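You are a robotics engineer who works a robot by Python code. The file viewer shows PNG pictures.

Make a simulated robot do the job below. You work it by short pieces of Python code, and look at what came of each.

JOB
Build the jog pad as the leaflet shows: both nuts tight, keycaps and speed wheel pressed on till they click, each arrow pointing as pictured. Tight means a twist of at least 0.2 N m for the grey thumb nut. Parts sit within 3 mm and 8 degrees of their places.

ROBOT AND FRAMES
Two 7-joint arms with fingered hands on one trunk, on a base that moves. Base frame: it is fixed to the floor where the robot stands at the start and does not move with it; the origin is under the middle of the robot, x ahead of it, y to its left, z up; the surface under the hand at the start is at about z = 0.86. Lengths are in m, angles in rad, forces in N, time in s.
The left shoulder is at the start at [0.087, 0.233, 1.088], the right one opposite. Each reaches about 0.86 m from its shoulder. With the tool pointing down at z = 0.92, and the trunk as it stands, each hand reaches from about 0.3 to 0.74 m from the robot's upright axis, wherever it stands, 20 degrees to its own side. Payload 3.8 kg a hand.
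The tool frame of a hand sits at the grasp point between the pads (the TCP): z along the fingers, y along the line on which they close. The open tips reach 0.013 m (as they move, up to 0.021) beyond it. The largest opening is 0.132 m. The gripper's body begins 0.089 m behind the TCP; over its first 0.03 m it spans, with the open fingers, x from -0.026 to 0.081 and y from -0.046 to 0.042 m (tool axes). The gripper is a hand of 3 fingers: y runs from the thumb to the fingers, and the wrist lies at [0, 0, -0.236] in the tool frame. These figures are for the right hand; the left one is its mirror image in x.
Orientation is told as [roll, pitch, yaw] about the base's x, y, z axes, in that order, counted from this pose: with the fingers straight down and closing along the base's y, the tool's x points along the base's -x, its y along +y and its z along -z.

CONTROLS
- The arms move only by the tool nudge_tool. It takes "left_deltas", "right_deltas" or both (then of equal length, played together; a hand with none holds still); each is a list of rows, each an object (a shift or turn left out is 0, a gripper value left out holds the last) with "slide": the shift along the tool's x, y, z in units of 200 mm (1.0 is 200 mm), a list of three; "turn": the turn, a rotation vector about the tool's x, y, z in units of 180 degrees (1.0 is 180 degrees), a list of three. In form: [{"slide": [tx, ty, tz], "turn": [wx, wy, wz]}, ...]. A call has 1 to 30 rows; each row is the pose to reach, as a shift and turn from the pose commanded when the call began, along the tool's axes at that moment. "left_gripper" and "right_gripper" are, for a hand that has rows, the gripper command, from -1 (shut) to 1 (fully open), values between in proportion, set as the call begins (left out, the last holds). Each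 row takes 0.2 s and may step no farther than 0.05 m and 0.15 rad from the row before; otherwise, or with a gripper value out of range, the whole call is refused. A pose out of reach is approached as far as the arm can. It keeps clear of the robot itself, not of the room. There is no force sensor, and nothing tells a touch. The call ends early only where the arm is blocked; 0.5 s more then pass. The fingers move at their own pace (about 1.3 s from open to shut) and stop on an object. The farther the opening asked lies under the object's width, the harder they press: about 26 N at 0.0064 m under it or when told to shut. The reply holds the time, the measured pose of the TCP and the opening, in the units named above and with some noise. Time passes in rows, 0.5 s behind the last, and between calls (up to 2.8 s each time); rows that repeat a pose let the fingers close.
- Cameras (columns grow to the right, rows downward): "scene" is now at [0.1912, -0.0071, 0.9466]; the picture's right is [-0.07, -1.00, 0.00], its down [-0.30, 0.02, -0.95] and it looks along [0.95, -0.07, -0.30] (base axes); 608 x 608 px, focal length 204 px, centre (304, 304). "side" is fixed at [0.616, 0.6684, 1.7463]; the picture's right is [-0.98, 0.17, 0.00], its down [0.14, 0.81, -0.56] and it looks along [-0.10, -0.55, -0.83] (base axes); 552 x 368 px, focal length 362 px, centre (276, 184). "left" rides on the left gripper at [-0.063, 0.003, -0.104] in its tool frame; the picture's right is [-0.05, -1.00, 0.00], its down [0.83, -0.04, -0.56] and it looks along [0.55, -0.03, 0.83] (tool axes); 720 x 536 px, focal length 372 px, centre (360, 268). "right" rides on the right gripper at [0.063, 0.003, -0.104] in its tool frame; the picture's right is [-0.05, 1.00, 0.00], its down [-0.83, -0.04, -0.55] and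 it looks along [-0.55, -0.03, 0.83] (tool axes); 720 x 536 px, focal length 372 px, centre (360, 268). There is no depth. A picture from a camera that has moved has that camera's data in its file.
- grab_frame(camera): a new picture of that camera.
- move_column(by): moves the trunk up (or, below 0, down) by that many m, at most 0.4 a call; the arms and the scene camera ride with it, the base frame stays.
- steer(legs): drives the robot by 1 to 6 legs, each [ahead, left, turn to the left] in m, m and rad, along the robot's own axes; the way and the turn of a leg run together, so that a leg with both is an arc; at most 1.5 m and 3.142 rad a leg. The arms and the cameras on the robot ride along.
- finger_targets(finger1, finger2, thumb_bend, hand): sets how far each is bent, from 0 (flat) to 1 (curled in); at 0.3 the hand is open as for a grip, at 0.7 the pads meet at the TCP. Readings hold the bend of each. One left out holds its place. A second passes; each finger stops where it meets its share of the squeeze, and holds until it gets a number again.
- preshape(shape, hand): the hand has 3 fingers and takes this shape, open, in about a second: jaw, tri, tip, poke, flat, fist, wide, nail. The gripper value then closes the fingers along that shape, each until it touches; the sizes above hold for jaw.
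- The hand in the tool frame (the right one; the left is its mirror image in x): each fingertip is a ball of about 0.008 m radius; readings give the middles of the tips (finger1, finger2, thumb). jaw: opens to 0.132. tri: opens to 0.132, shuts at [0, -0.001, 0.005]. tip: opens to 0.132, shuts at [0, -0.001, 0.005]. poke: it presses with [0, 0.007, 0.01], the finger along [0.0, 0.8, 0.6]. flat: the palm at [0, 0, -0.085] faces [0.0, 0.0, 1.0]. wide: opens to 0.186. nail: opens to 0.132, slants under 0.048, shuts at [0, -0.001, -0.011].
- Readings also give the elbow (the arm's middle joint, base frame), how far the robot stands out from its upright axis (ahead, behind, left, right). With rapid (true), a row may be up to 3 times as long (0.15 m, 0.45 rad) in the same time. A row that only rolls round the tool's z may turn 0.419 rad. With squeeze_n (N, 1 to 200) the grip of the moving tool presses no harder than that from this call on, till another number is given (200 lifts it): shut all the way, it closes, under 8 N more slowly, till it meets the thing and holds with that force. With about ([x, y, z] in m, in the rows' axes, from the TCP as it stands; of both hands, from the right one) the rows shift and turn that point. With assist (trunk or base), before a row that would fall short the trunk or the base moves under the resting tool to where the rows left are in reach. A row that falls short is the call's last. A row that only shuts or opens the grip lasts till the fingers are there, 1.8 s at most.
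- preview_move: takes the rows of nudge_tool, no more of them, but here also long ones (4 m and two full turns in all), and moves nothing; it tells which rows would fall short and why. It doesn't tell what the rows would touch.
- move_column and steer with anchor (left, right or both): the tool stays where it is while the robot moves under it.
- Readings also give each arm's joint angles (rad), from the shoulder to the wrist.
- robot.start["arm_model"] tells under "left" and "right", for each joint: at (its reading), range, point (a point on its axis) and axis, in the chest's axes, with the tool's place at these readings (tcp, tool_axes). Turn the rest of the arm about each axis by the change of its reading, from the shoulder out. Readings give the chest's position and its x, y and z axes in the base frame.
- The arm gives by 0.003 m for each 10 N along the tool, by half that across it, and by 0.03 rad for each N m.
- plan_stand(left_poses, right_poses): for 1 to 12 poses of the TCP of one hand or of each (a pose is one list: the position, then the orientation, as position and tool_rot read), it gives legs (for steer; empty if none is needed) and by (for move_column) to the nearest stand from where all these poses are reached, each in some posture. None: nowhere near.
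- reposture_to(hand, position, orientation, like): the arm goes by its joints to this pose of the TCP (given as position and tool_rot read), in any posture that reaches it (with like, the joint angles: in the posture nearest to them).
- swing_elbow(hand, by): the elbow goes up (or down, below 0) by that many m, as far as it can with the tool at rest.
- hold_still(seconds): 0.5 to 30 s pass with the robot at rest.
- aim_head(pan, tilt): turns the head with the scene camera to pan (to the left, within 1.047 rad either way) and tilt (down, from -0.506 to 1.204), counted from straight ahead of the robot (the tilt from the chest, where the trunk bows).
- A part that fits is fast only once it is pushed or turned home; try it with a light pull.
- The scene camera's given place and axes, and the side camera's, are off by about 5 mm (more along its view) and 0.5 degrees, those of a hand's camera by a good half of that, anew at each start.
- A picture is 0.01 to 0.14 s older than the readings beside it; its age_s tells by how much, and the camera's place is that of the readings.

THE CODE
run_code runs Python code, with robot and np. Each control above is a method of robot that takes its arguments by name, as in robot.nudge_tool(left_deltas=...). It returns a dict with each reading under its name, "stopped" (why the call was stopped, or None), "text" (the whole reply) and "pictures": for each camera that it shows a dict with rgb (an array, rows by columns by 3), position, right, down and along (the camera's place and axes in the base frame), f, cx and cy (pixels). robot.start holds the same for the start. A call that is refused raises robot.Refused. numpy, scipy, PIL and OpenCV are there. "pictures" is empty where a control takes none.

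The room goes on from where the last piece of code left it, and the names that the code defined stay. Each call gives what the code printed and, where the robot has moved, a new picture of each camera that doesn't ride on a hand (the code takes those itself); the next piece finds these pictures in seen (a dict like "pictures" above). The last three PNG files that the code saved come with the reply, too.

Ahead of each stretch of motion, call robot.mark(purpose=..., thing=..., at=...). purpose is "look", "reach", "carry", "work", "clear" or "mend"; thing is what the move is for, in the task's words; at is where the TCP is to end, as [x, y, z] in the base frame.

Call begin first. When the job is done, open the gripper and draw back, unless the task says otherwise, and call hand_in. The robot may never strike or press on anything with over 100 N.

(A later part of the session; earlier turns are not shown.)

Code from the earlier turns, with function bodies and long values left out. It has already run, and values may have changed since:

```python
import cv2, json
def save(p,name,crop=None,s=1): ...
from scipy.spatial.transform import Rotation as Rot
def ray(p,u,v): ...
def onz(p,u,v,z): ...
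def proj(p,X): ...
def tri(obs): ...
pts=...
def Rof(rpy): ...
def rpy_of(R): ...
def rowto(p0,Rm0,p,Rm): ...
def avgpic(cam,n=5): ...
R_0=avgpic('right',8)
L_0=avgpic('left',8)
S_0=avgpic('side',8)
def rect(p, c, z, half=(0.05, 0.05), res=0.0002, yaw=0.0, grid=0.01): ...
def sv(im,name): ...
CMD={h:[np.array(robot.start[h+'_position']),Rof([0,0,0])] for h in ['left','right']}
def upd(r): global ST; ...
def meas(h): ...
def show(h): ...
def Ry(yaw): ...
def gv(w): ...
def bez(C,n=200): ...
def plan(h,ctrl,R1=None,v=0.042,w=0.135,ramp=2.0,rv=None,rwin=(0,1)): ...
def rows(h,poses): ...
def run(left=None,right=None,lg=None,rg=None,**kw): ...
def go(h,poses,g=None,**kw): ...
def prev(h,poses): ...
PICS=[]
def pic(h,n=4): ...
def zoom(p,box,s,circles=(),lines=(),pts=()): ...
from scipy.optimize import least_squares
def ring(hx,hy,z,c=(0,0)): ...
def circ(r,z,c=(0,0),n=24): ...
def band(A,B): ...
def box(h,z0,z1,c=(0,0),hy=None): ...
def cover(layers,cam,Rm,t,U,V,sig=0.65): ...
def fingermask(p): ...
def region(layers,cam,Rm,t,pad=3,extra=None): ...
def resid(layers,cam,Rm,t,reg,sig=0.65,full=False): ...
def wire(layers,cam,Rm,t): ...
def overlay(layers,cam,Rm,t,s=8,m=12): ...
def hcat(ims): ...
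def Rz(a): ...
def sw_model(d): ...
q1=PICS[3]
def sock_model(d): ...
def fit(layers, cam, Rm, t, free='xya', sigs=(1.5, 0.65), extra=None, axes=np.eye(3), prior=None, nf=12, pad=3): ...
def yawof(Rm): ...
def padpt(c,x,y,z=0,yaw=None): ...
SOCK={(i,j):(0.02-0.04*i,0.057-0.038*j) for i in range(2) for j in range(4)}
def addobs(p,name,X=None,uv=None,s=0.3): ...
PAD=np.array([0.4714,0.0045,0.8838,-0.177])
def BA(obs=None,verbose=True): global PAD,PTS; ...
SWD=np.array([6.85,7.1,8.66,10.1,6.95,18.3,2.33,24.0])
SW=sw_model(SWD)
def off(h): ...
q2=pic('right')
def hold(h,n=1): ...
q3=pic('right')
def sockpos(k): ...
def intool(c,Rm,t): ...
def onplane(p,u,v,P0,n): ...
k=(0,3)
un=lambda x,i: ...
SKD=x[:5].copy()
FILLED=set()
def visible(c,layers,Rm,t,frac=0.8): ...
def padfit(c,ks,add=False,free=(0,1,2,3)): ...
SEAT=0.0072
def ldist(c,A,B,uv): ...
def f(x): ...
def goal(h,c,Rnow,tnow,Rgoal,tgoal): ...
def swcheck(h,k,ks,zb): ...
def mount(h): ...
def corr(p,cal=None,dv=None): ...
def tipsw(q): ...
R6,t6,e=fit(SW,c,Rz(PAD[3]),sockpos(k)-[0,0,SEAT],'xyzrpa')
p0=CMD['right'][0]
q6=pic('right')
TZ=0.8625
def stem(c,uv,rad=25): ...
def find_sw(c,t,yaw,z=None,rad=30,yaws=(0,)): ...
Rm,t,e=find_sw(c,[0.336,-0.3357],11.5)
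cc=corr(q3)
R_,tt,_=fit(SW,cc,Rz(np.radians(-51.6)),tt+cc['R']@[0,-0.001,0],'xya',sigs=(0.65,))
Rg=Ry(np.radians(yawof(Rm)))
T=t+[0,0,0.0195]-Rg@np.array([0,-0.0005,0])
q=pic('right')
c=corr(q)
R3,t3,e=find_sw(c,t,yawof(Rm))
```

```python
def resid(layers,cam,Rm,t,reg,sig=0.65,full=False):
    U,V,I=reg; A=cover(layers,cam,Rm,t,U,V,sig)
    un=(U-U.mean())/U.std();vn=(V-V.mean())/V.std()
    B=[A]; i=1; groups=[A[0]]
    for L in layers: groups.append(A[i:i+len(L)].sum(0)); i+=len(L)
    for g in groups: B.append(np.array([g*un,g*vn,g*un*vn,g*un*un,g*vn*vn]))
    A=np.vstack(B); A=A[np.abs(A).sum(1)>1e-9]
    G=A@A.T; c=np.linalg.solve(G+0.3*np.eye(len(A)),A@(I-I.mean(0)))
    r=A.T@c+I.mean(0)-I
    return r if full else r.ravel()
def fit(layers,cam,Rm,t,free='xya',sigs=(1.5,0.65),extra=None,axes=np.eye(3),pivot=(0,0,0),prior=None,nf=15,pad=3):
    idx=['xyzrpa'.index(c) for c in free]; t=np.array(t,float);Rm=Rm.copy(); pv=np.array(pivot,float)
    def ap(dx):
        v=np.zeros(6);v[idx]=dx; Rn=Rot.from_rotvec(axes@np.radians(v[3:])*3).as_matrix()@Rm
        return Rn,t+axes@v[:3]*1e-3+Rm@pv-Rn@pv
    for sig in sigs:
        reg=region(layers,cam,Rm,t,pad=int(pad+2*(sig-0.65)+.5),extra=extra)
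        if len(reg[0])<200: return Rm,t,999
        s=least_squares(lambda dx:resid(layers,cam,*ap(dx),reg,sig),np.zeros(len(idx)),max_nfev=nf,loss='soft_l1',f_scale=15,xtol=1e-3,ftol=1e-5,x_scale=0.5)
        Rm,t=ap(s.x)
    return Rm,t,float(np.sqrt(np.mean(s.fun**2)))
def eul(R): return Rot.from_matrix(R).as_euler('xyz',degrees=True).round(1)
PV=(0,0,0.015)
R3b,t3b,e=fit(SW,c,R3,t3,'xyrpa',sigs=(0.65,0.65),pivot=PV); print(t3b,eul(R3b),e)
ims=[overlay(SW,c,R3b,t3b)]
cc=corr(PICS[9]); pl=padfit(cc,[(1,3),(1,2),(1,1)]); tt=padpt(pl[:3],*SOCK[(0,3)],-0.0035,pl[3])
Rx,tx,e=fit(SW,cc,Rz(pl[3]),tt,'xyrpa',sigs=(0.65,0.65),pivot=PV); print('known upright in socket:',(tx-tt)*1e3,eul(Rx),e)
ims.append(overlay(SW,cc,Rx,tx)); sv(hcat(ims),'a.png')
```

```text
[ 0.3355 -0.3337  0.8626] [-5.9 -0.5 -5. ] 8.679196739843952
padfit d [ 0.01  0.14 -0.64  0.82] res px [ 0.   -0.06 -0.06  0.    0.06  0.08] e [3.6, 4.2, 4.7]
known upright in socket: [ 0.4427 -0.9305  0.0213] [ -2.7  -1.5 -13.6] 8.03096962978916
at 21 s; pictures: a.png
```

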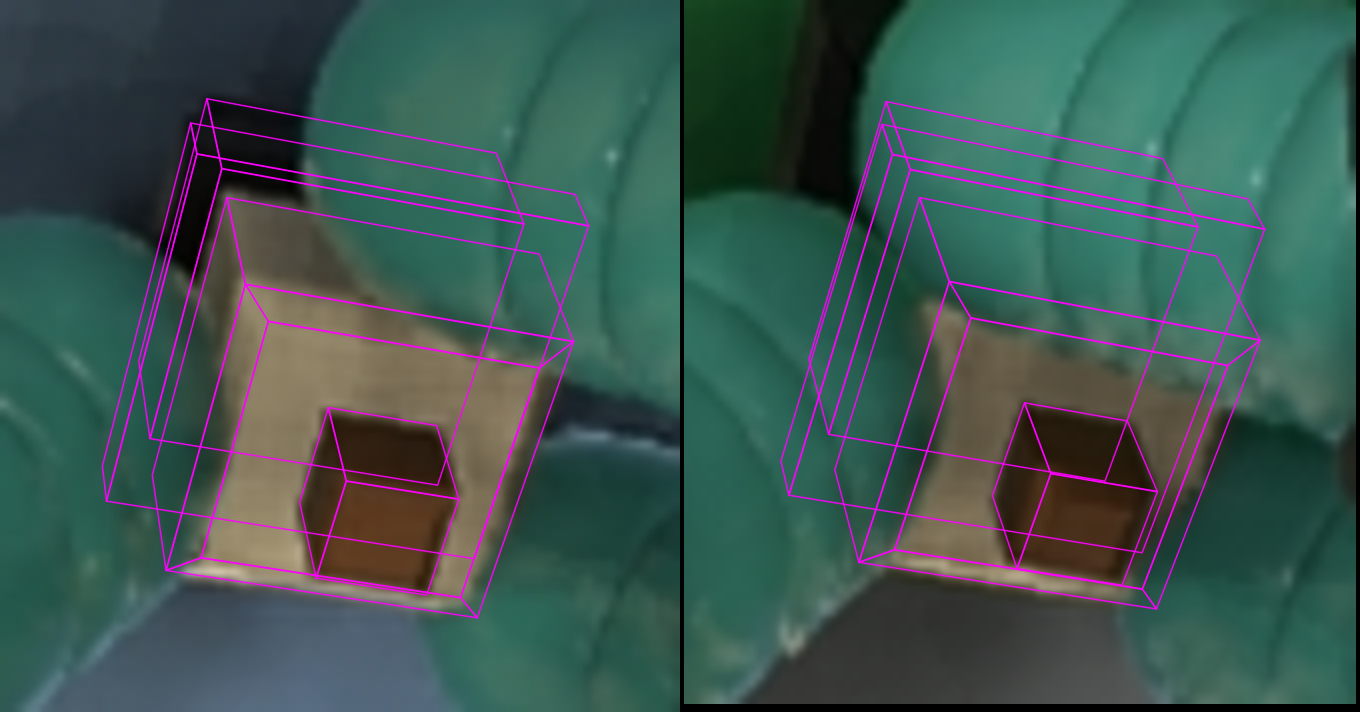

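```python
vv=[(corr(q2),[0.4464,-0.290],-41.7),(corr(q6),[0.3345,-0.3361],11.5),(corr(q1),[0.3364,-0.3357],11.5)]
ff=[find_sw(*v) for v in vv]
x=np.r_[SWD,np.ravel([[f_[1][0]*1e3,f_[1][1]*1e3,yawof(f_[0])] for f_ in ff])]
def un(x,i): y=x[8+3*i:11+3*i]; return Rz(np.radians(y[2])),np.array([y[0]*1e-3,y[1]*1e-3,TZ])
regs=[region(SW,vv[i][0],*un(x,i)) for i in range(3)]
s=least_squares(lambda dx:np.concatenate([resid(sw_model((x+dx)[:8]),vv[i][0],*un(x+dx,i),regs[i]) for i in range(3)]+[dx[:8]*60]),np.zeros(len(x)),max_nfev=10,loss='soft_l1',f_scale=15);x=x+s.x
print(x[:8]); SWD=x[:8].copy(); SW=sw_model(SWD)
R3b,t3b,e=fit(SW,c,R3b,t3b,'xyrpa',sigs=(0.65,0.65),pivot=PV); print(t3b,eul(R3b),e)
k=(1,3)
pg,Rg=goal('right',c,R3b,t3b,Rz(PAD[3]-np.pi/2),sockpos(k)+[0,0,0.005]); print(pg,rpy_of(Rg))
robot.mark(purpose='carry',thing='switch',at=(pg-[0,0,0.012]).tolist())
Rh,th=intool(c,R3b,t3b)
p0=CMD['right'][0]
ps=plan('right',[p0+[0,0,0.09],pg+[-0.02,-0.02,0.08],pg],Rg,v=0.035,ramp=2.5,rwin=(0.05,0.93)); print(prev('right',ps))
go('right',ps); show('right')
q7=pic('right',6); c=corr(q7)
R4,t4,e=fit(SW,c,c['R']@Rh,c['tcp']+c['R']@th,'xyrpa',sigs=(0.8,0.65),pivot=PV); print(t4-sockpos(k),eul(R4),e)
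save(q7,'b.png',None,1.5); Cs=avgpic('scene')
sv(hcat([overlay(SW,c,R4,t4),zoom(Cs,(295,250,345,300),16)]),'a.png')
```

```text
[ 6.8769  6.712   8.7873  9.8558  7.0061 18.1397  2.3653 23.8791]
[ 0.3355 -0.3336  0.8626] [-5.6 -0.3 -4.6] 8.294062583922427
[ 0.4414 -0.0505  0.9078] [ 0.095  -0.0218 -1.4611]
every row is in reach
right fingertips at the last pose, as now bent (base frame): [[0.45, -0.037, 0.905], [0.456, -0.061, 0.904], [0.431, -0.051, 0.904]]
t 25.4 right [ 0.4428 -0.0504  0.9079] [ 0.097 -0.025 -1.462] err mm [1.4 0.1 0.1] rot err [-0.003  -0.0023 -0.0008] w 0.01 bend [0.69, 0.67, 0.67] tips [[11.7, 11.2, 4.7], [-11.8, 12.6, 5.2], [-0.6, -11.7, 4.3]] q [2.021, 0.89, -1.21, 2.002, 1.628, -1.641, 1.456]
[-0.0005  0.0003  0.005 ] [  2.9  -0.6 -98.8] 10.909984279817422
at 25 s; pictures: scene, side, b.png, a.png
```

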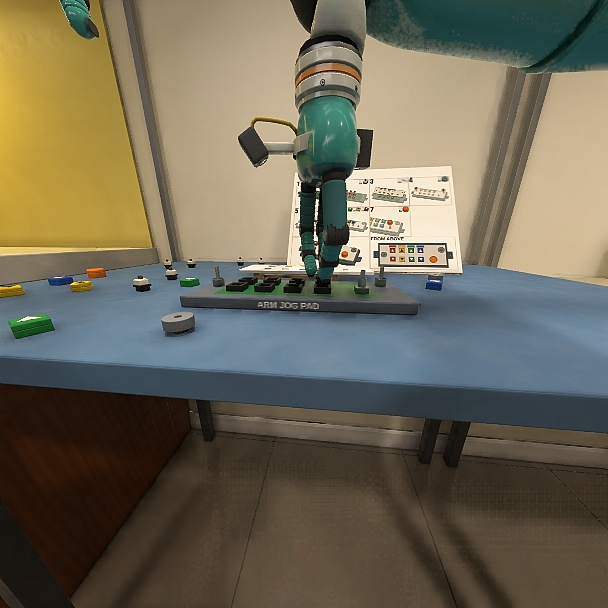

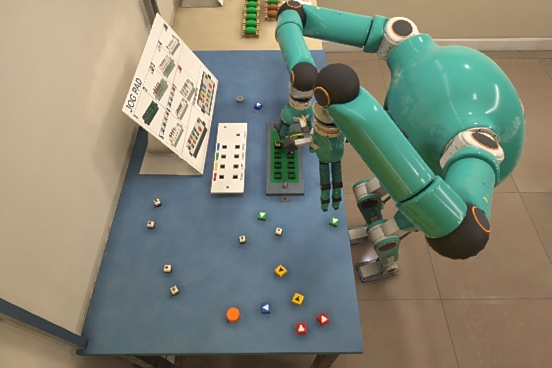

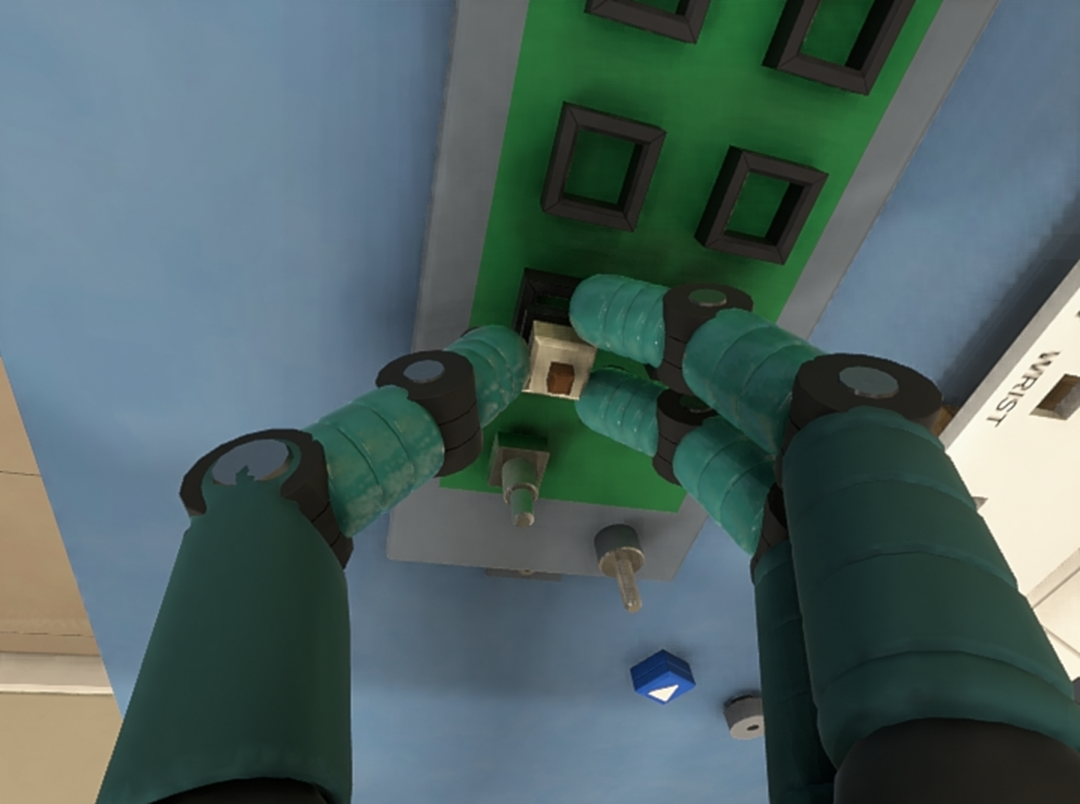

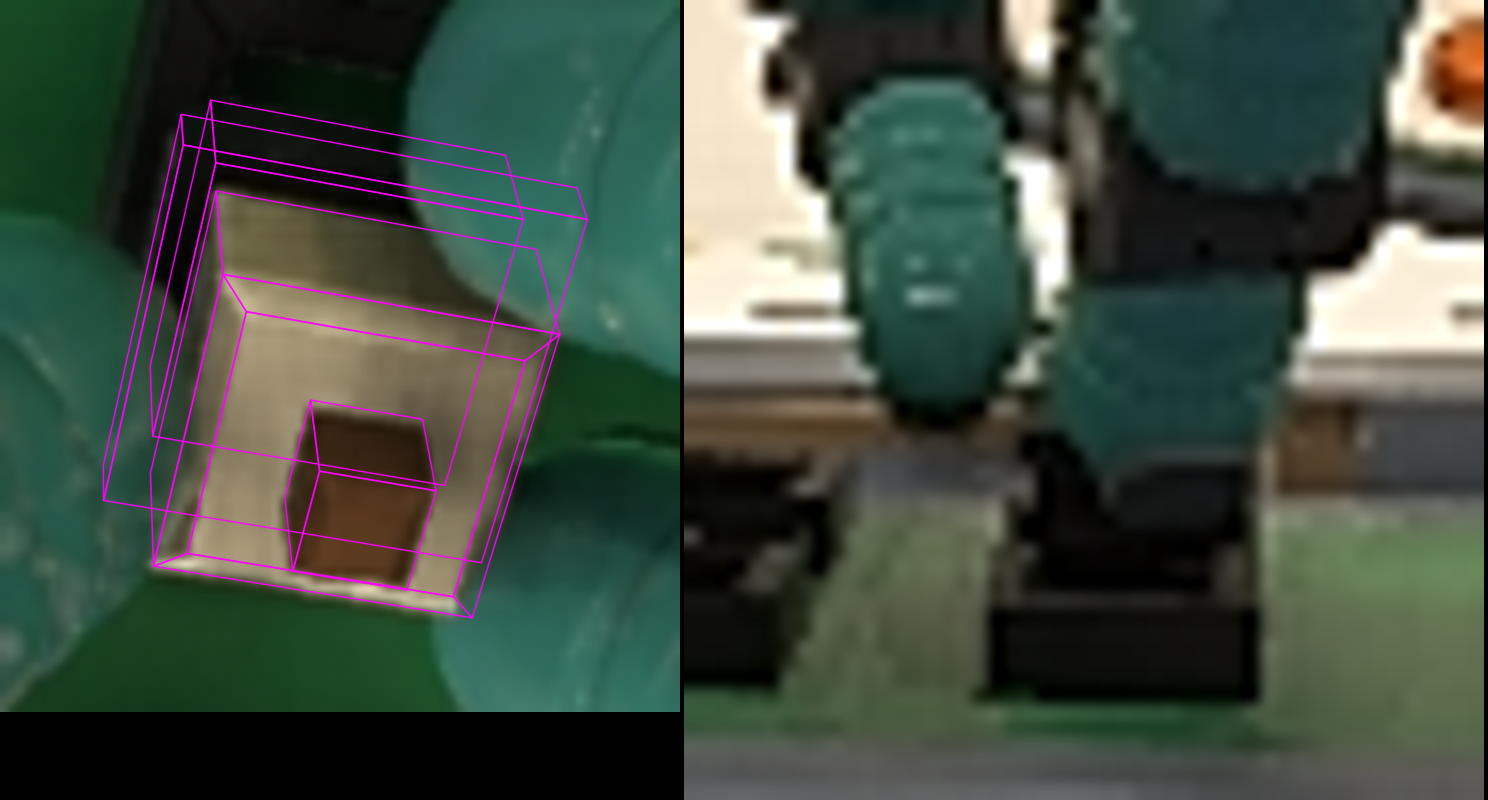

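```python
pl=padfit(c,[(1,2),(0,2)],add=True)
R4,t4,e=fit(SW,c,R4,t4,'xyrpa',sigs=(0.65,),pivot=PV)
print('offset pad frame',Rz(pl[3]).T@(t4-padpt(pl[:3],*SOCK[k],0,pl[3]))*1e3,eul(Rz(pl[3]).T@R4))
pg,Rg=goal('right',c,R4,t4,Rz(pl[3]-np.pi/2),padpt(pl[:3],*SOCK[k],0.0015,pl[3]))
# half of the measured lean is taken out (the rest is within the play of the socket)
Rhalf=Rot.from_rotvec(0.4*Rot.from_matrix(R4@Rz(pl[3]-np.pi/2).T).as_rotvec()).as_matrix()@Rz(pl[3]-np.pi/2)
pg,Rg=goal('right',c,R4,t4,Rhalf,padpt(pl[:3],*SOCK[k],0.0015,pl[3])); print(pg-CMD['right'][0])
go('right',[(pg-[0,0,dz],Rg) for dz in [0,0.0015,0.0035,0.006,0.0085]]); show('right')
q=pic('right',6); c=corr(q); pl=padfit(c,[(1,2),(0,2)])
tn=padpt(pl[:3],*SOCK[k],-SEAT,pl[3]); Cs=avgpic('scene')
sv(hcat([overlay(SW,c,Rz(pl[3]),tn),zoom(Cs,(295,250,345,300),16)]),'a.png')
```

```text
padfit d [ 1.43 -0.1   0.29 -0.02] res px [ 0.02  0.01 -0.03 -0.02] e [2.7, 3.3]
offset pad frame [-1.955   0.0536  4.7251] [  2.9  -0.6 -89. ]
[ 0.0025 -0.0006 -0.0031]
t 26.9 right [ 0.4429 -0.0509  0.897 ] [ 0.073 -0.011 -1.469] err mm [-1.   0.2  0.8] rot err [-0.0025 -0.0056  0.0023] w 0.0085 bend [0.69, 0.67, 0.67] tips [[11.7, 10.6, 3.8], [-11.8, 12.6, 5.2], [-0.6, -11.7, 4.3]] q [1.993, 0.89, -1.213, 1.984, 1.625, -1.623, 1.442]
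padfit d [ 1.51 -0.39 -0.28 -0.77] res px [-0.06  0.08  0.05 -0.08] e [2.8, 3.6]
at 27 s; pictures: scene, side, a.png
```

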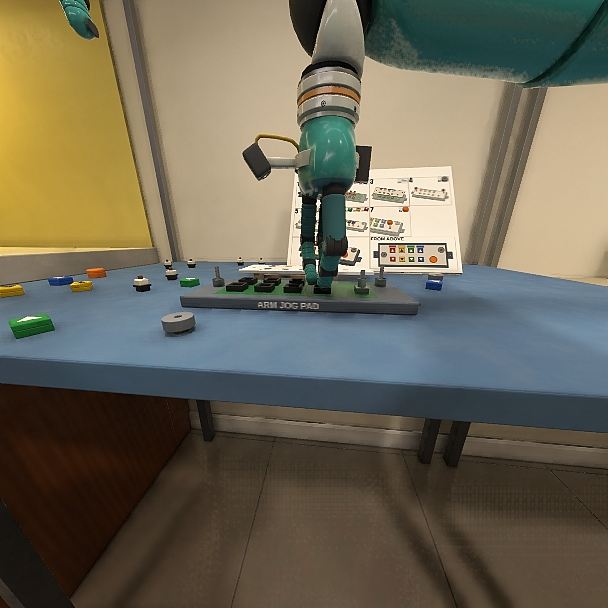

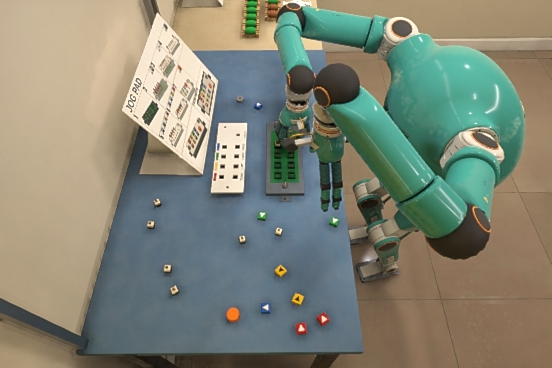

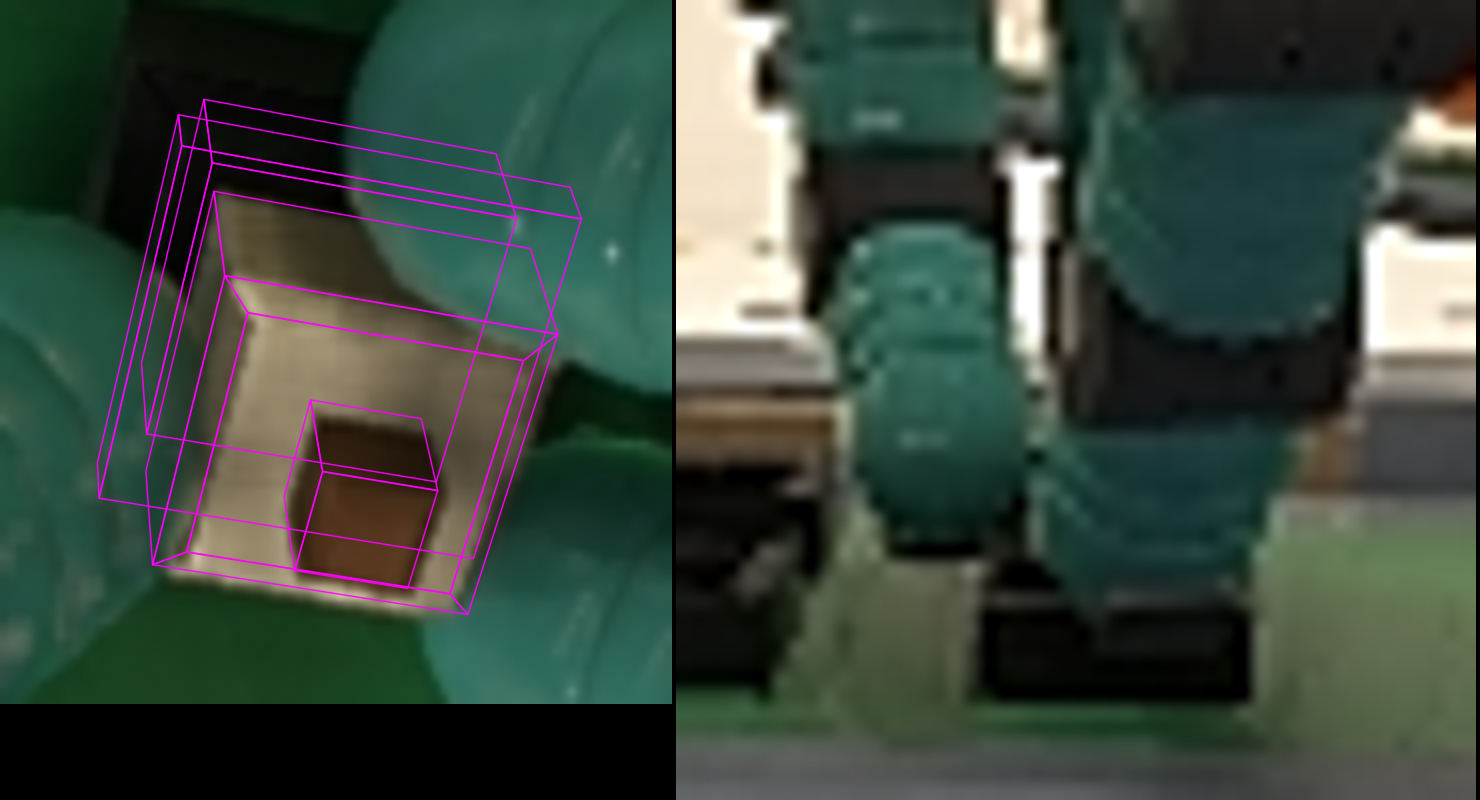

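```python
FILLED.add((1,3))
BA()
SK=sock_model(SKD)
def camadj(p,d):
    q=dict(p); q['position']=np.array(p['position'])+d[:3]*1e-3; D=Rot.from_rotvec(d[3:]*1e-3).as_matrix()
    for a in ['right','down','along']: q[a]=D@np.array(p[a])
    return q
S_0['fm']=fingermask(S_0)
so=[]
for kk in [(0,0),(1,0),(0,1),(1,1),(0,3)]:
    _,t,e=fit(SK,S_0,Rz(PAD[3]),sockpos(kk)+[0.003,-0.005,0],'xy',pad=2) if False else (0,0,0)
man={(0,0):(405,946),(1,0):(501,946),(0,1):(404,873),(1,1):(498,873),(0,2):(405,804),(0,3):(403,737)}
for kk,(u,v) in man.items(): so.append((sockpos(kk),(220+u/7,40+v/7)))
so.append((PTS['sw7']+[0,0,-0.002],(220+396/7,40+384/7)))
so.append((np.array([0.3816,0.2305,0.874]),(70+925/3.5,10+738/3.5)))
s=least_squares(lambda d:np.r_[np.ravel([(proj(camadj(S_0,d),X)-uv)/0.5 for X,uv in so]),d/[5,5,8,9,9,9]],np.zeros(6)); print(s.x,s.fun.round(1))
SADJ=s.x; SC=camadj(S_0,SADJ)
sv(rect(SC,(0.62,0.30),0.878,(0.30,0.25),0.0005,0,0.05),'a.png')
PARTS={k_:onz(SC,70+u/3.5,10+v/3.5,0.878 if k_[:2]=='sw' else 0.873) for k_,(u,v) in pts.items()}
for k_,v in PARTS.items(): print(k_,v)
```

```text
left [-0.02 -2.68 -0.71  2.98  0.97 -1.27] [1.4 1.  1.5 3.3 3.4 2.2]
right [-2.28 -3.17 -0.9   4.5   2.87 -4.04] [0.4 0.3 0.8 1.6 2.4 1.5]
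pad [ 0.4753  0.0001  0.884  -0.1731] [0.3 0.3 0.8 1.6] rms 0.19373178979272304
{'sw7': [446.3, -290.8, 880.0], 'sw8': [335.1, -336.8, 881.2]}
 view 0 [-0.23  0.22  0.04  0.02 -0.33  0.37]
 view 1 [ 0.   -0.02  0.01 -0.12  0.05  0.05]
 view 3 [-0.37  0.26 -0.31  0.49  0.81 -0.16]
 view 4 [ 0.33 -0.2   0.21 -0.02 -0.02  0.01]
 view 7 [ 0.19 -0.15  0.12  0.26 -0.22 -0.52]
 view 8 [ 0.28  0.02  0.01 -0.04 -0.08 -0.02]
 view 16 [ 0.06 -0.08  0.02 -0.04 -0.03  0.  ]
 view 18 [-0.27 -0.02 -0.13 -0.07  0.21  0.1 ]
[ 0.756   0.4328  5.4759 -2.5471 -8.0597 -7.3432] [ 0.3 -0.7 -0.  -1.   0.3 -0.3 -0.  -0.6 -0.3 -0.2  0.  -0.  -0.3  0.9 -0.2  1.9  0.2  0.1  0.7 -0.3 -0.9 -0.8]
sw1 [0.8585 0.0791 0.878 ]
sw2 [0.8753 0.1474 0.878 ]
sw3 [0.8318 0.2831 0.878 ]
sw4 [0.8168 0.3423 0.878 ]
sw5 [0.6366 0.2375 0.878 ]
sw6 [0.5363 0.2332 0.878 ]
sw7 [ 0.4456 -0.2915  0.878 ]
nutR [ 0.5741 -0.3027  0.873 ]
blueR [ 0.517  -0.2583  0.873 ]
g1 [0.5718 0.1728 0.873 ]
g2 [0.3808 0.2289 0.873 ]
y1 [0.5511 0.339  0.873 ]
y2 [0.5245 0.4164 0.873 ]
bl [0.6041 0.4237 0.873 ]
wheel [0.6823 0.424  0.873 ]
r1 [0.476  0.4729 0.873 ]
r2 [0.5319 0.4839 0.873 ]
studL [0.4892 0.0828 0.873 ]
studR [ 0.4711 -0.1589  0.873 ]
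s00 [0.5047 0.0472 0.873 ]
s10 [0.4645 0.0549 0.873 ]
s03 [ 0.4841 -0.0681  0.873 ]
plate a [0.7055 0.0703 0.873 ]
plate b [0.6125 0.087  0.873 ]
plate c [ 0.5644 -0.1821  0.873 ]
plate d [ 0.6589 -0.2002  0.873 ]
edge1 [0.4069 0.5578 0.873 ]
edge2 [ 0.2149 -0.51    0.873 ]
edge3 [1.0327 0.4448 0.873 ]
at 27 s; pictures: a.png
```

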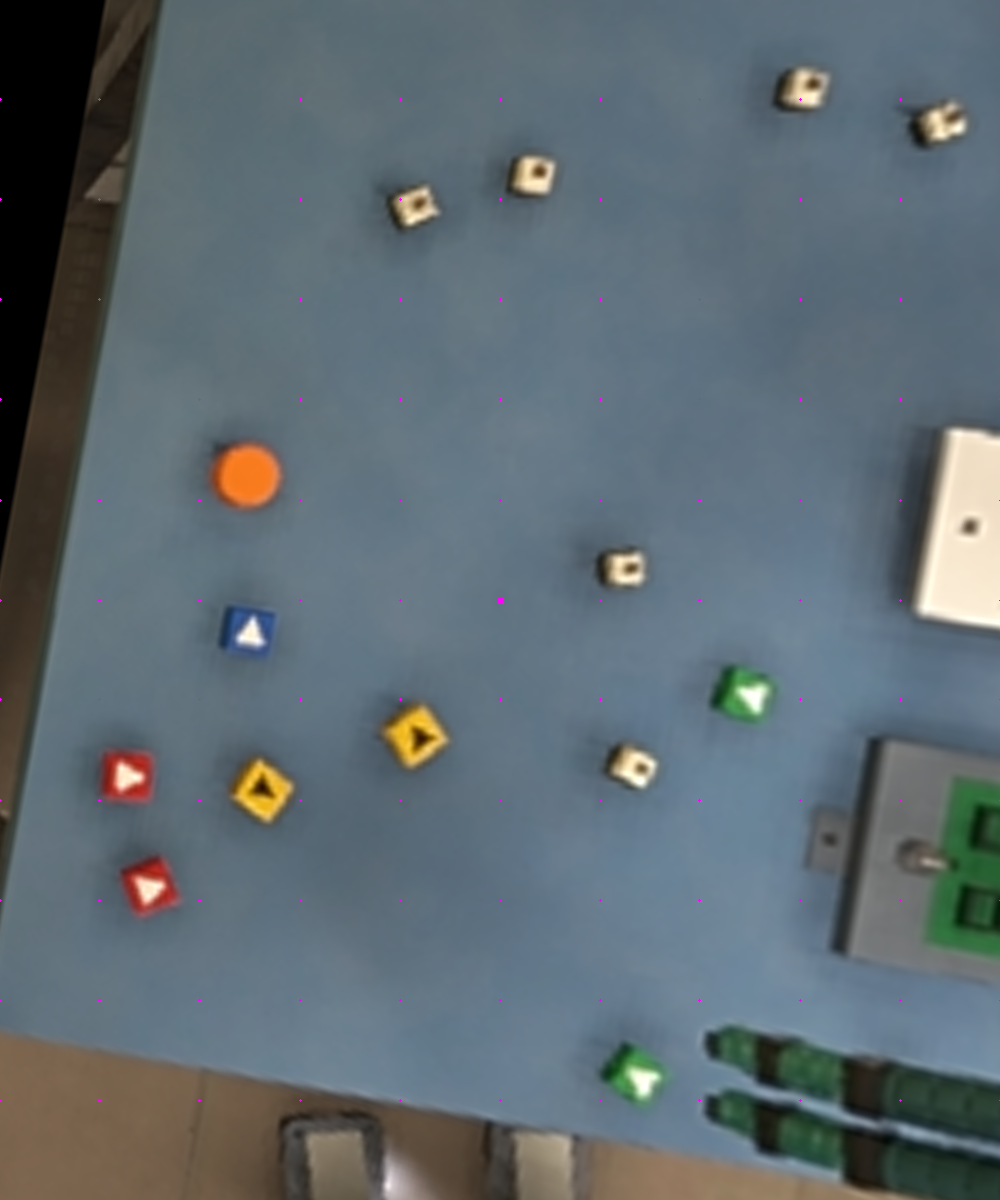

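```python
GOFF=np.array([0.0059,-0.0012,0])
def sw_grasp(t,yaw,near,dz):
    y=yaw-23; y+=90*round((near-y)/90); Rg=Ry(np.radians(y))
    return np.r_[t[:2],TZ+dz]-Rg@GOFF,Rg
p0,Rg=CMD['right']
rp=hold('right',2)+plan('right',[p0+[0,0,0.08],[0.43,-0.12,0.99],[0.43,-0.24,0.98]],Ry(-1.2),rwin=(0.2,1))
T,Rl=sw_grasp(PARTS['sw6'],-25,57,0.047)
lp=plan('left',[T+[0,0,0.08],T],Rl)
robot.mark(purpose='reach',thing='switch',at=(T-[0,0,0.0275]).tolist())
run(left=lp,right=rp,lg=gv(0.031),rg=gv(0.022)); show('left'); show('right')
q8=pic('left',6); c=corr(q8)
Rm,t,e=find_sw(c,PARTS['sw6'],-25,yaws=(-15,0,15)); print(t,yawof(Rm),e)
save(q8,'b.png',None,1.5)
sv(zoom(c,(240,150,500,320),5,[(t_,0.008) for t_ in tipsw(q8)],wire(SW,c,Rm,t)),'a.png')
```

```text
t 29.4 left [0.5423 0.2372 0.909 ] [ 0.001 -0.001  0.735] err mm [ 2.4 -0.9 -0.5] rot err [ 0.0014 -0.0001  0.002 ] w 0.0285 bend [0.61, 0.61, 0.61] tips [[-11.2, 21.9, 4.5], [12.3, 22.0, 4.8], [-0.2, -24.1, 3.9]] q [2.096, 1.278, -1.489, 1.684, -1.337, 1.508, 0.019]
t 29.4 right [ 0.4302 -0.2384  0.9792] [-0.004  0.001 -1.202] err mm [ 0.2  1.6 -0.8] rot err [-0.0005  0.0041 -0.002 ] w 0.0211 bend [0.64, 0.63, 0.63] tips [[12.4, 18.7, 5.4], [-12.1, 18.5, 5.7], [0.1, -20.0, 3.6]] q [1.939, 1.464, -1.03, 2.066, 1.906, -1.756, 0.742]
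[0.5349 0.2299 0.8625] -27.9385031016824 9.132395827719645
at 29 s; pictures: scene, side, b.png, a.png
```

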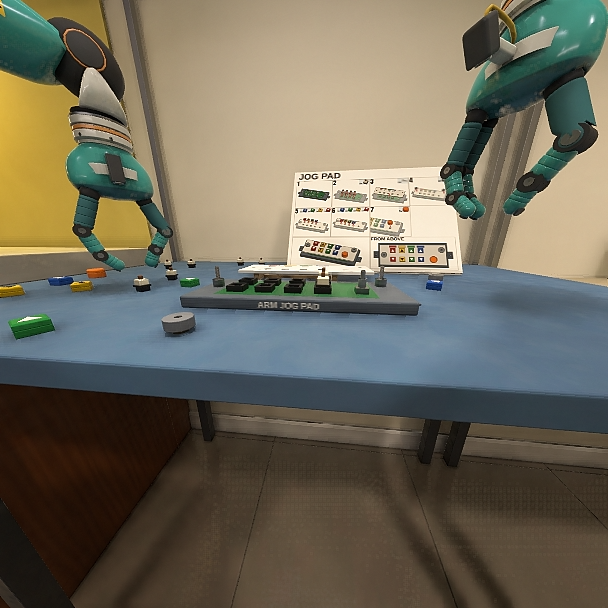

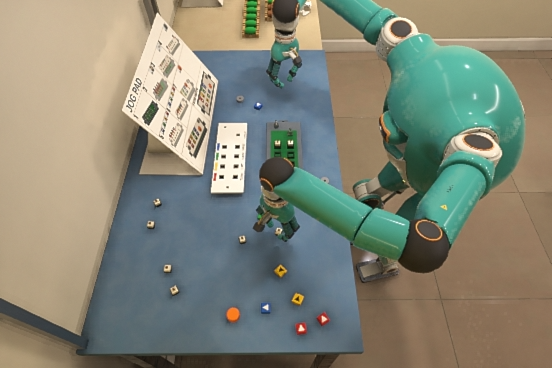

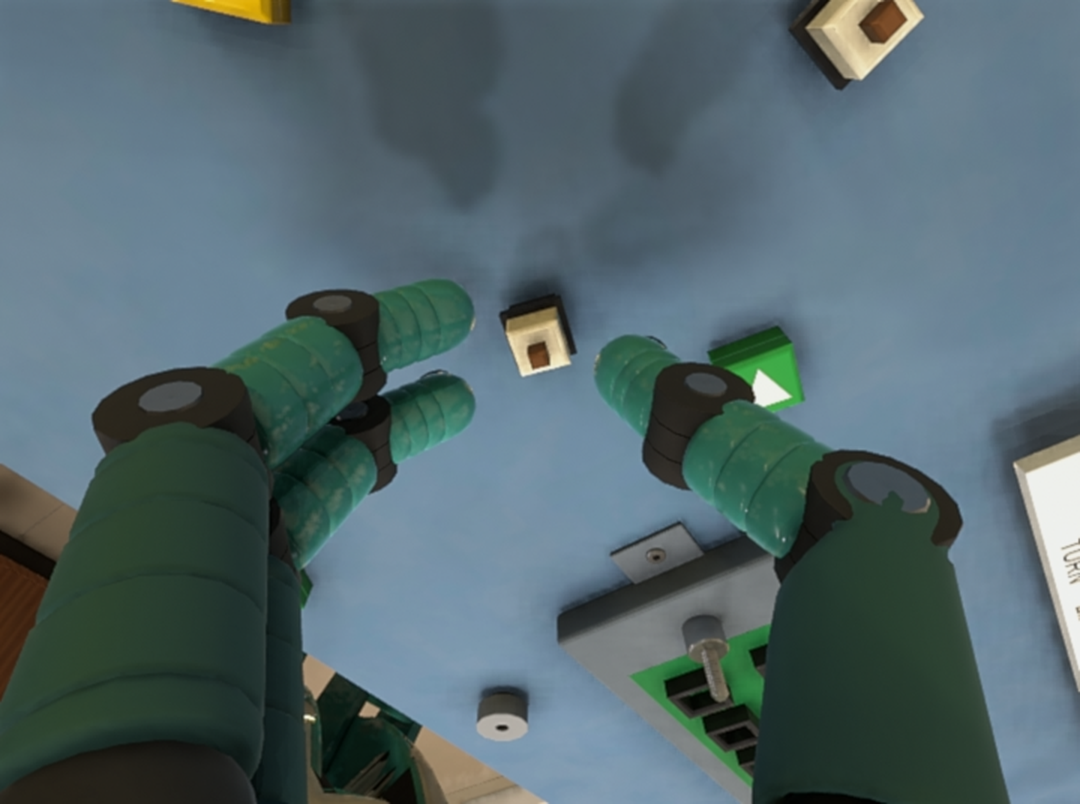

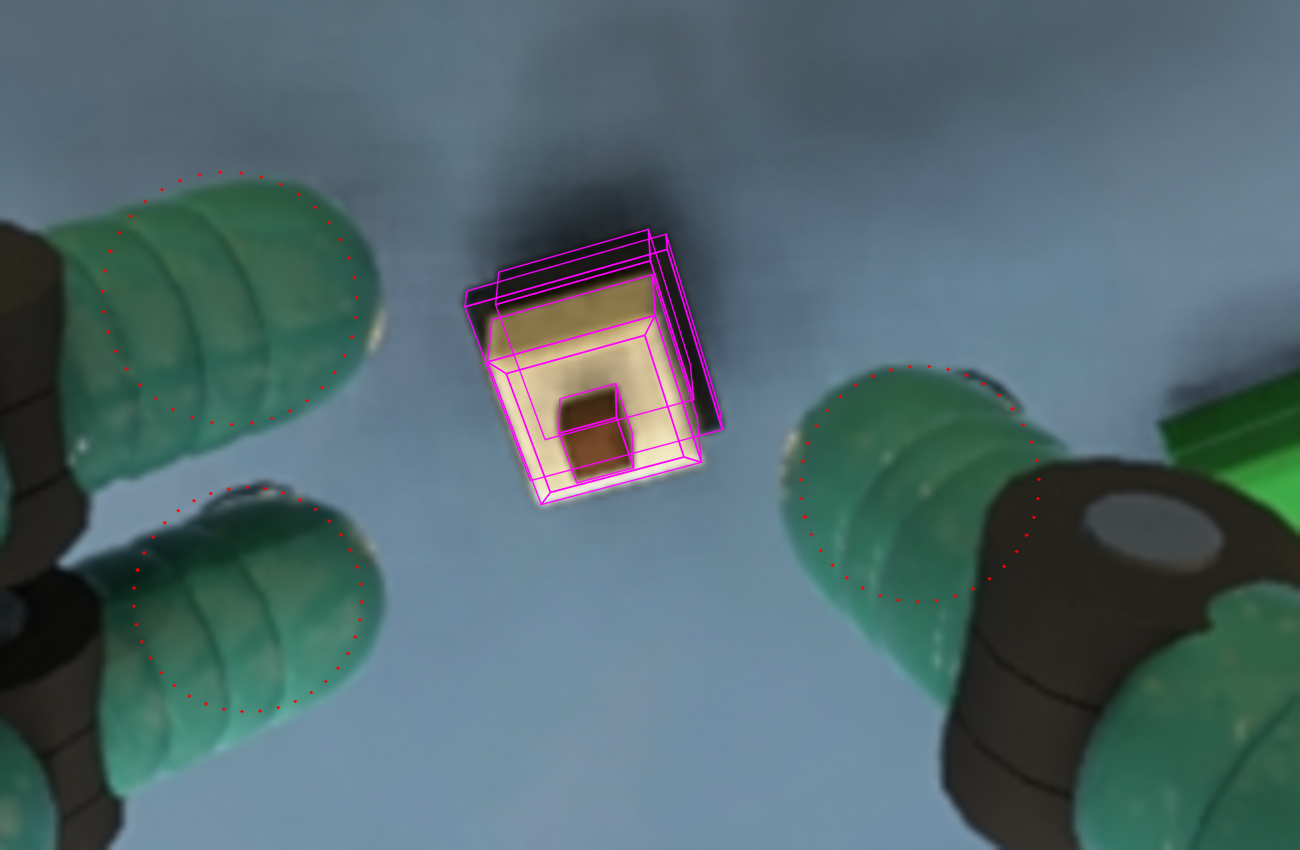

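```python
def pick_sw(t,yaw,near=57,w=0.0075):
    T,Rl=sw_grasp(t,yaw,near,0.0192)
    robot.mark(purpose='reach',thing='switch',at=T.tolist())
    go('left',plan('left',[T+[0,0,0.014],T],Rl,v=0.015,rwin=(0,0.7)))
    go('left',hold('left'),gv(w),squeeze_n=10); show('left')
    q=pic('left'); c=corr(q)
    R3,t3,e=find_sw(c,t,yaw,yaws=(0,))
    R3,t3,e=fit(SW,c,R3,t3,'xyrpa',sigs=(0.65,),pivot=PV); print(t3,eul(R3),e,'in tool',c['R'].T@(t3-c['tcp']))
    sv(zoom(c,(270,170,440,330),5,[],wire(SW,c,R3,t3)),'a.png')
    return c,R3,t3
c,R3,t3=pick_sw(t,yawof(Rm))
```

```text
t 32.3 left [0.5401 0.2346 0.8823] [ 0.001 -0.001  0.682] err mm [1.4 0.  0.6] rot err [ 0.0014 -0.0001  0.0002] w 0.0093 bend [0.72, 0.66, 0.68] tips [[-12.0, 5.8, 2.0], [12.0, 14.8, 5.5], [-0.2, -10.0, 2.3]] q [2.047, 1.264, -1.496, 1.705, -1.374, 1.457, -0.016]
[0.5344 0.231  0.8626] [ -0.8  -6.3 -22.4] 9.714614771255178 in tool [ 0.0056 -0.      0.0191]
at 32 s; pictures: scene, side, a.png
```

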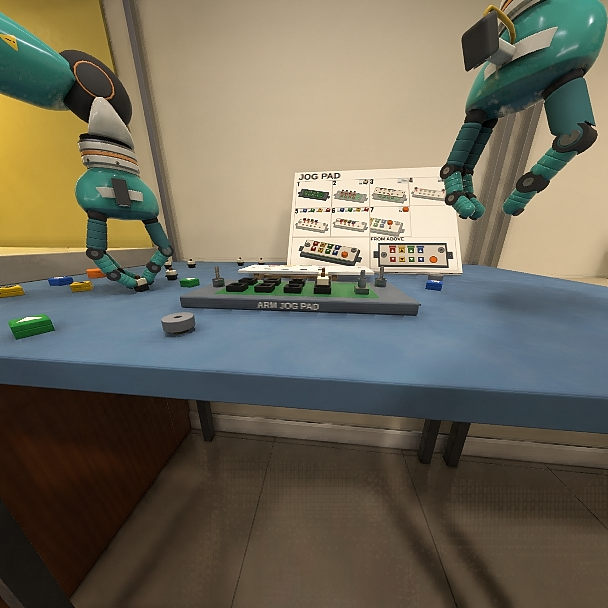

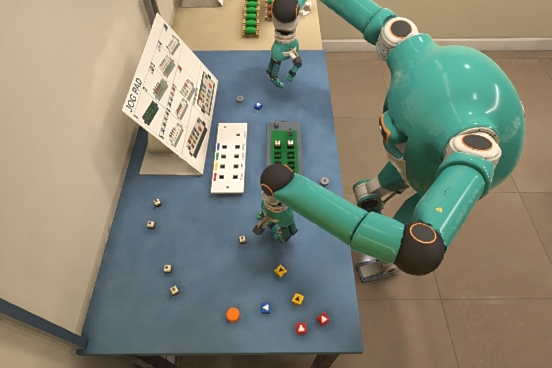

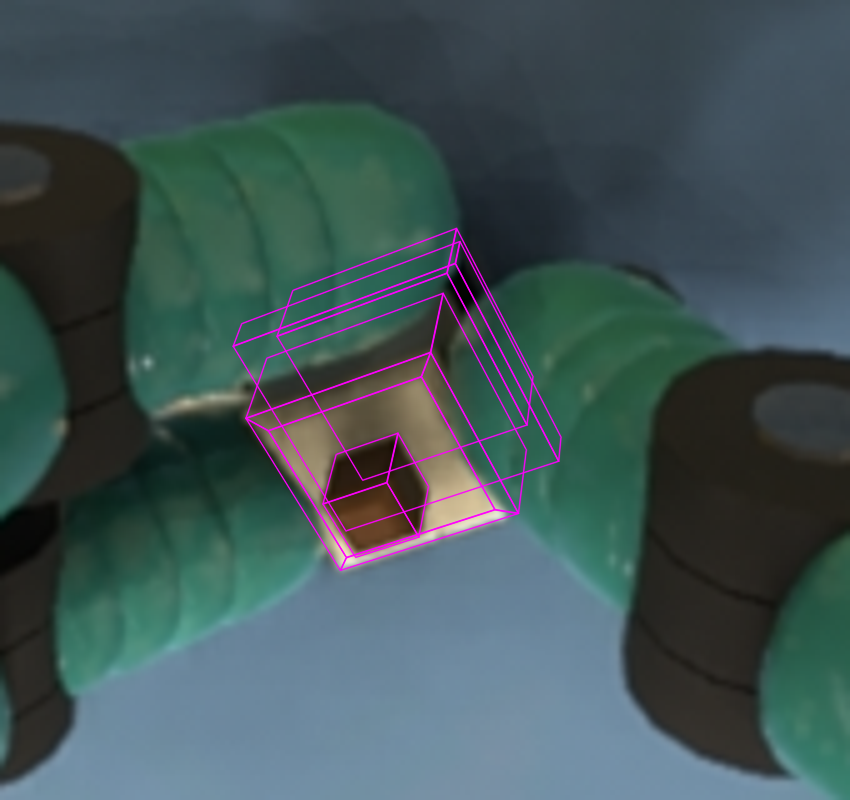

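```python
def nearest90(Rm,base):
    y=np.radians(yawof(Rm)); return base+np.pi/2*round((y-base)/(np.pi/2))
def carry_sw(c,R3,t3,k,yawgoal=None,h='left',hz=0.005,via=None,near=57):
    global Rh,th
    Rh,th=intool(c,R3,t3)
    hy=np.degrees(rpy_of(CMD[h][1])[2]); rel=yawof(R3)-hy
    yg=PAD[3]+np.pi/2*round((np.radians(near+rel)-PAD[3])/(np.pi/2))
    pg,Rg=goal(h,c,R3,t3,Rz(yg),sockpos(k)+[0,0,hz])
    robot.mark(purpose='carry',thing='switch',at=(pg-[0,0,hz+SEAT]).tolist())
    p0=CMD[h][0]
    ps=plan(h,[p0+[0,0,0.09]]+(via or [])+[pg+[0,0,0.075],pg],Rg,v=0.038,ramp=2.5,rwin=(0.05,0.93))
    go(h,ps); show(h)
    q=pic(h,6); c=corr(q)
    R4,t4,e=fit(SW,c,c['R']@Rh,c['tcp']+c['R']@th,'xyrpa',sigs=(0.9,0.65),pivot=PV); print('held',(t4-sockpos(k))*1e3,eul(R4),e)
    ks=[kk for kk in SOCK if kk not in FILLED and kk!=k and visible(c,SK,Rz(PAD[3]),sockpos(kk),0.9)]; print(ks)
    save(q,'b.png',None,1.5); Cs=avgpic('scene'); u,v=proj(Cs,t4+[0,0,0.01])
    sv(hcat([overlay(SW,c,R4,t4),zoom(Cs,(u-25,v-27,u+25,v+20),16)]),'a.png')
    return c,R4,t4,ks
k=(0,2)
c,R4,t4,ks=carry_sw(c,R3,t3,k)
pl=padfit(c,ks,add=True)
print('offset pad frame',Rz(pl[3]).T@(t4-padpt(pl[:3],*SOCK[k],0,pl[3]))*1e3,eul(Rz(pl[3]).T@R4))
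```

```text
t 35.0 left [ 0.4991 -0.0184  0.9077] [0.103 0.043 0.907] err mm [ 1.9 -0.1 -0.1] rot err [-0.002   0.001   0.0049] w 0.0084 bend [0.69, 0.67, 0.68] tips [[-12.5, 10.8, 5.0], [12.4, 14.2, 4.4], [0.0, -12.9, 3.6]] q [2.225, 0.625, -1.489, 1.412, -1.22, 1.553, 0.576]
held [ 0.9885 -0.3564  5.0626] [ -1.    5.1 -13.1] 10.834016703051018
[(0, 1), (1, 0), (1, 1)]
padfit d [ 0.45  0.19  2.11 -1.62] res px [-0.05 -0.24  0.15  0.16 -0.11  0.04] e [3.1, 3.5, 4.6]
offset pad frame [ 0.6559 -0.4078  2.9529] [-1.   5.1 -3. ]
at 35 s; pictures: scene, side, b.png, a.png
```

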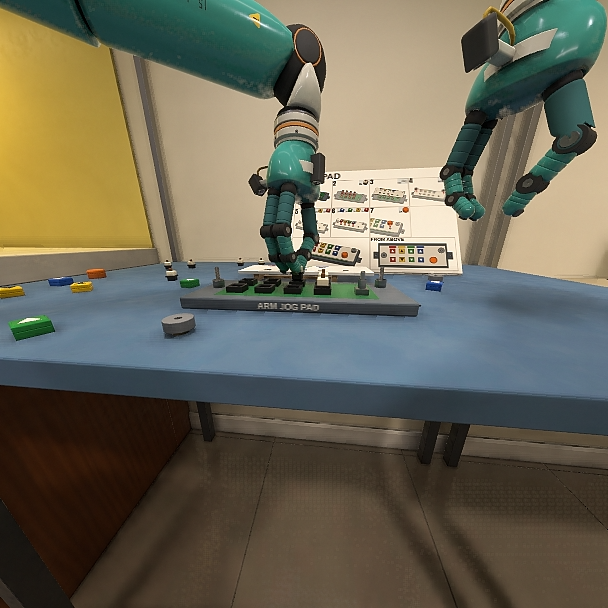

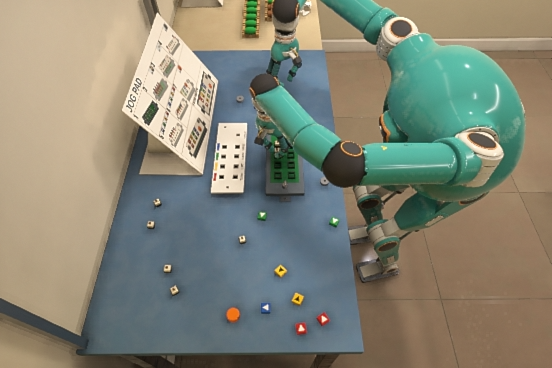

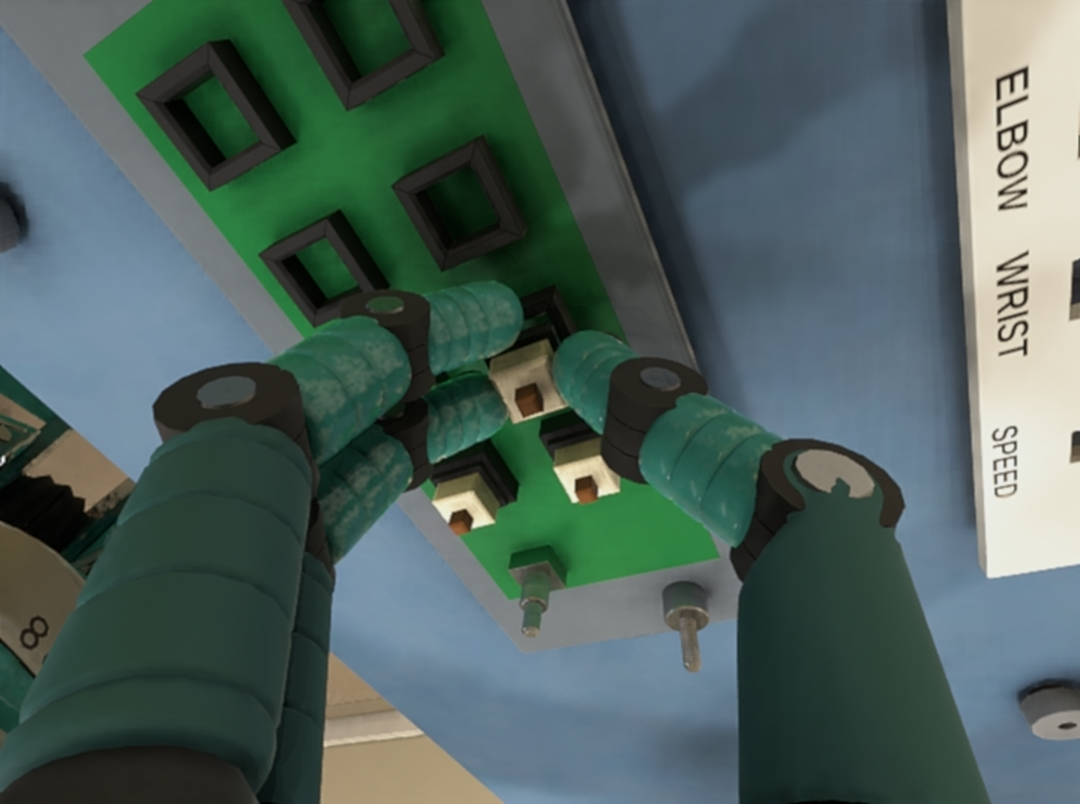

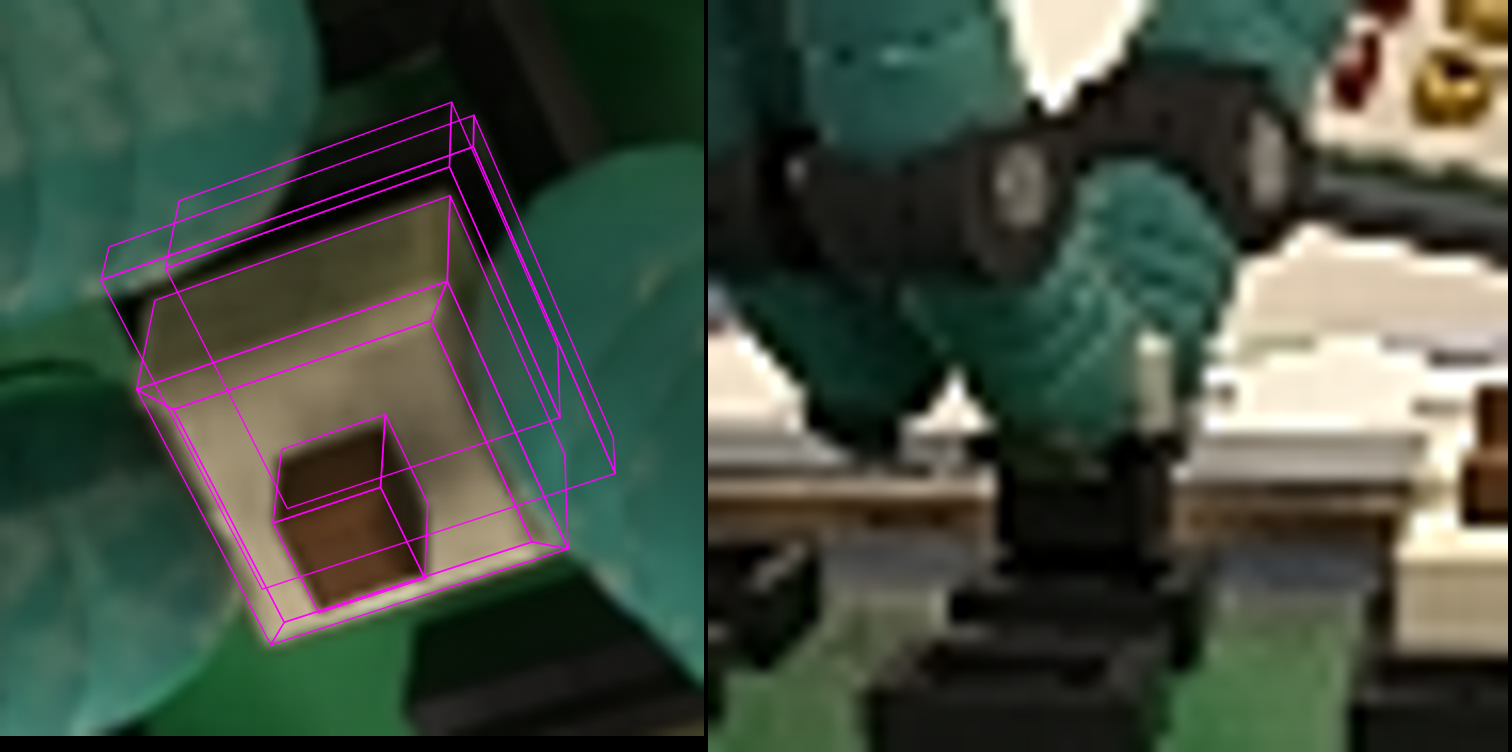

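```python
ims=[]
for p_ in [L_0,R_0]:
    cc=corr(p_); row=[]
    for t_ in tipsw(p_):
        u,v=proj(cc,t_); row.append(zoom(cc,(u-45,v-45,u+45,v+45),5,[(t_,0.008)]))
    ims.append(hcat([r_[:450,:450] for r_ in row]))
sv(np.vstack(ims),'a.png')
sv(hcat([zoom(L_0,(470,25,560,125),6),zoom(L_0,(480,165,520,210),6),zoom(q8,(400,345,470,460),6),zoom(q8,(310,450,360,500),6)]),'b.png')
```

```text
at 35 s; pictures: a.png, b.png
```

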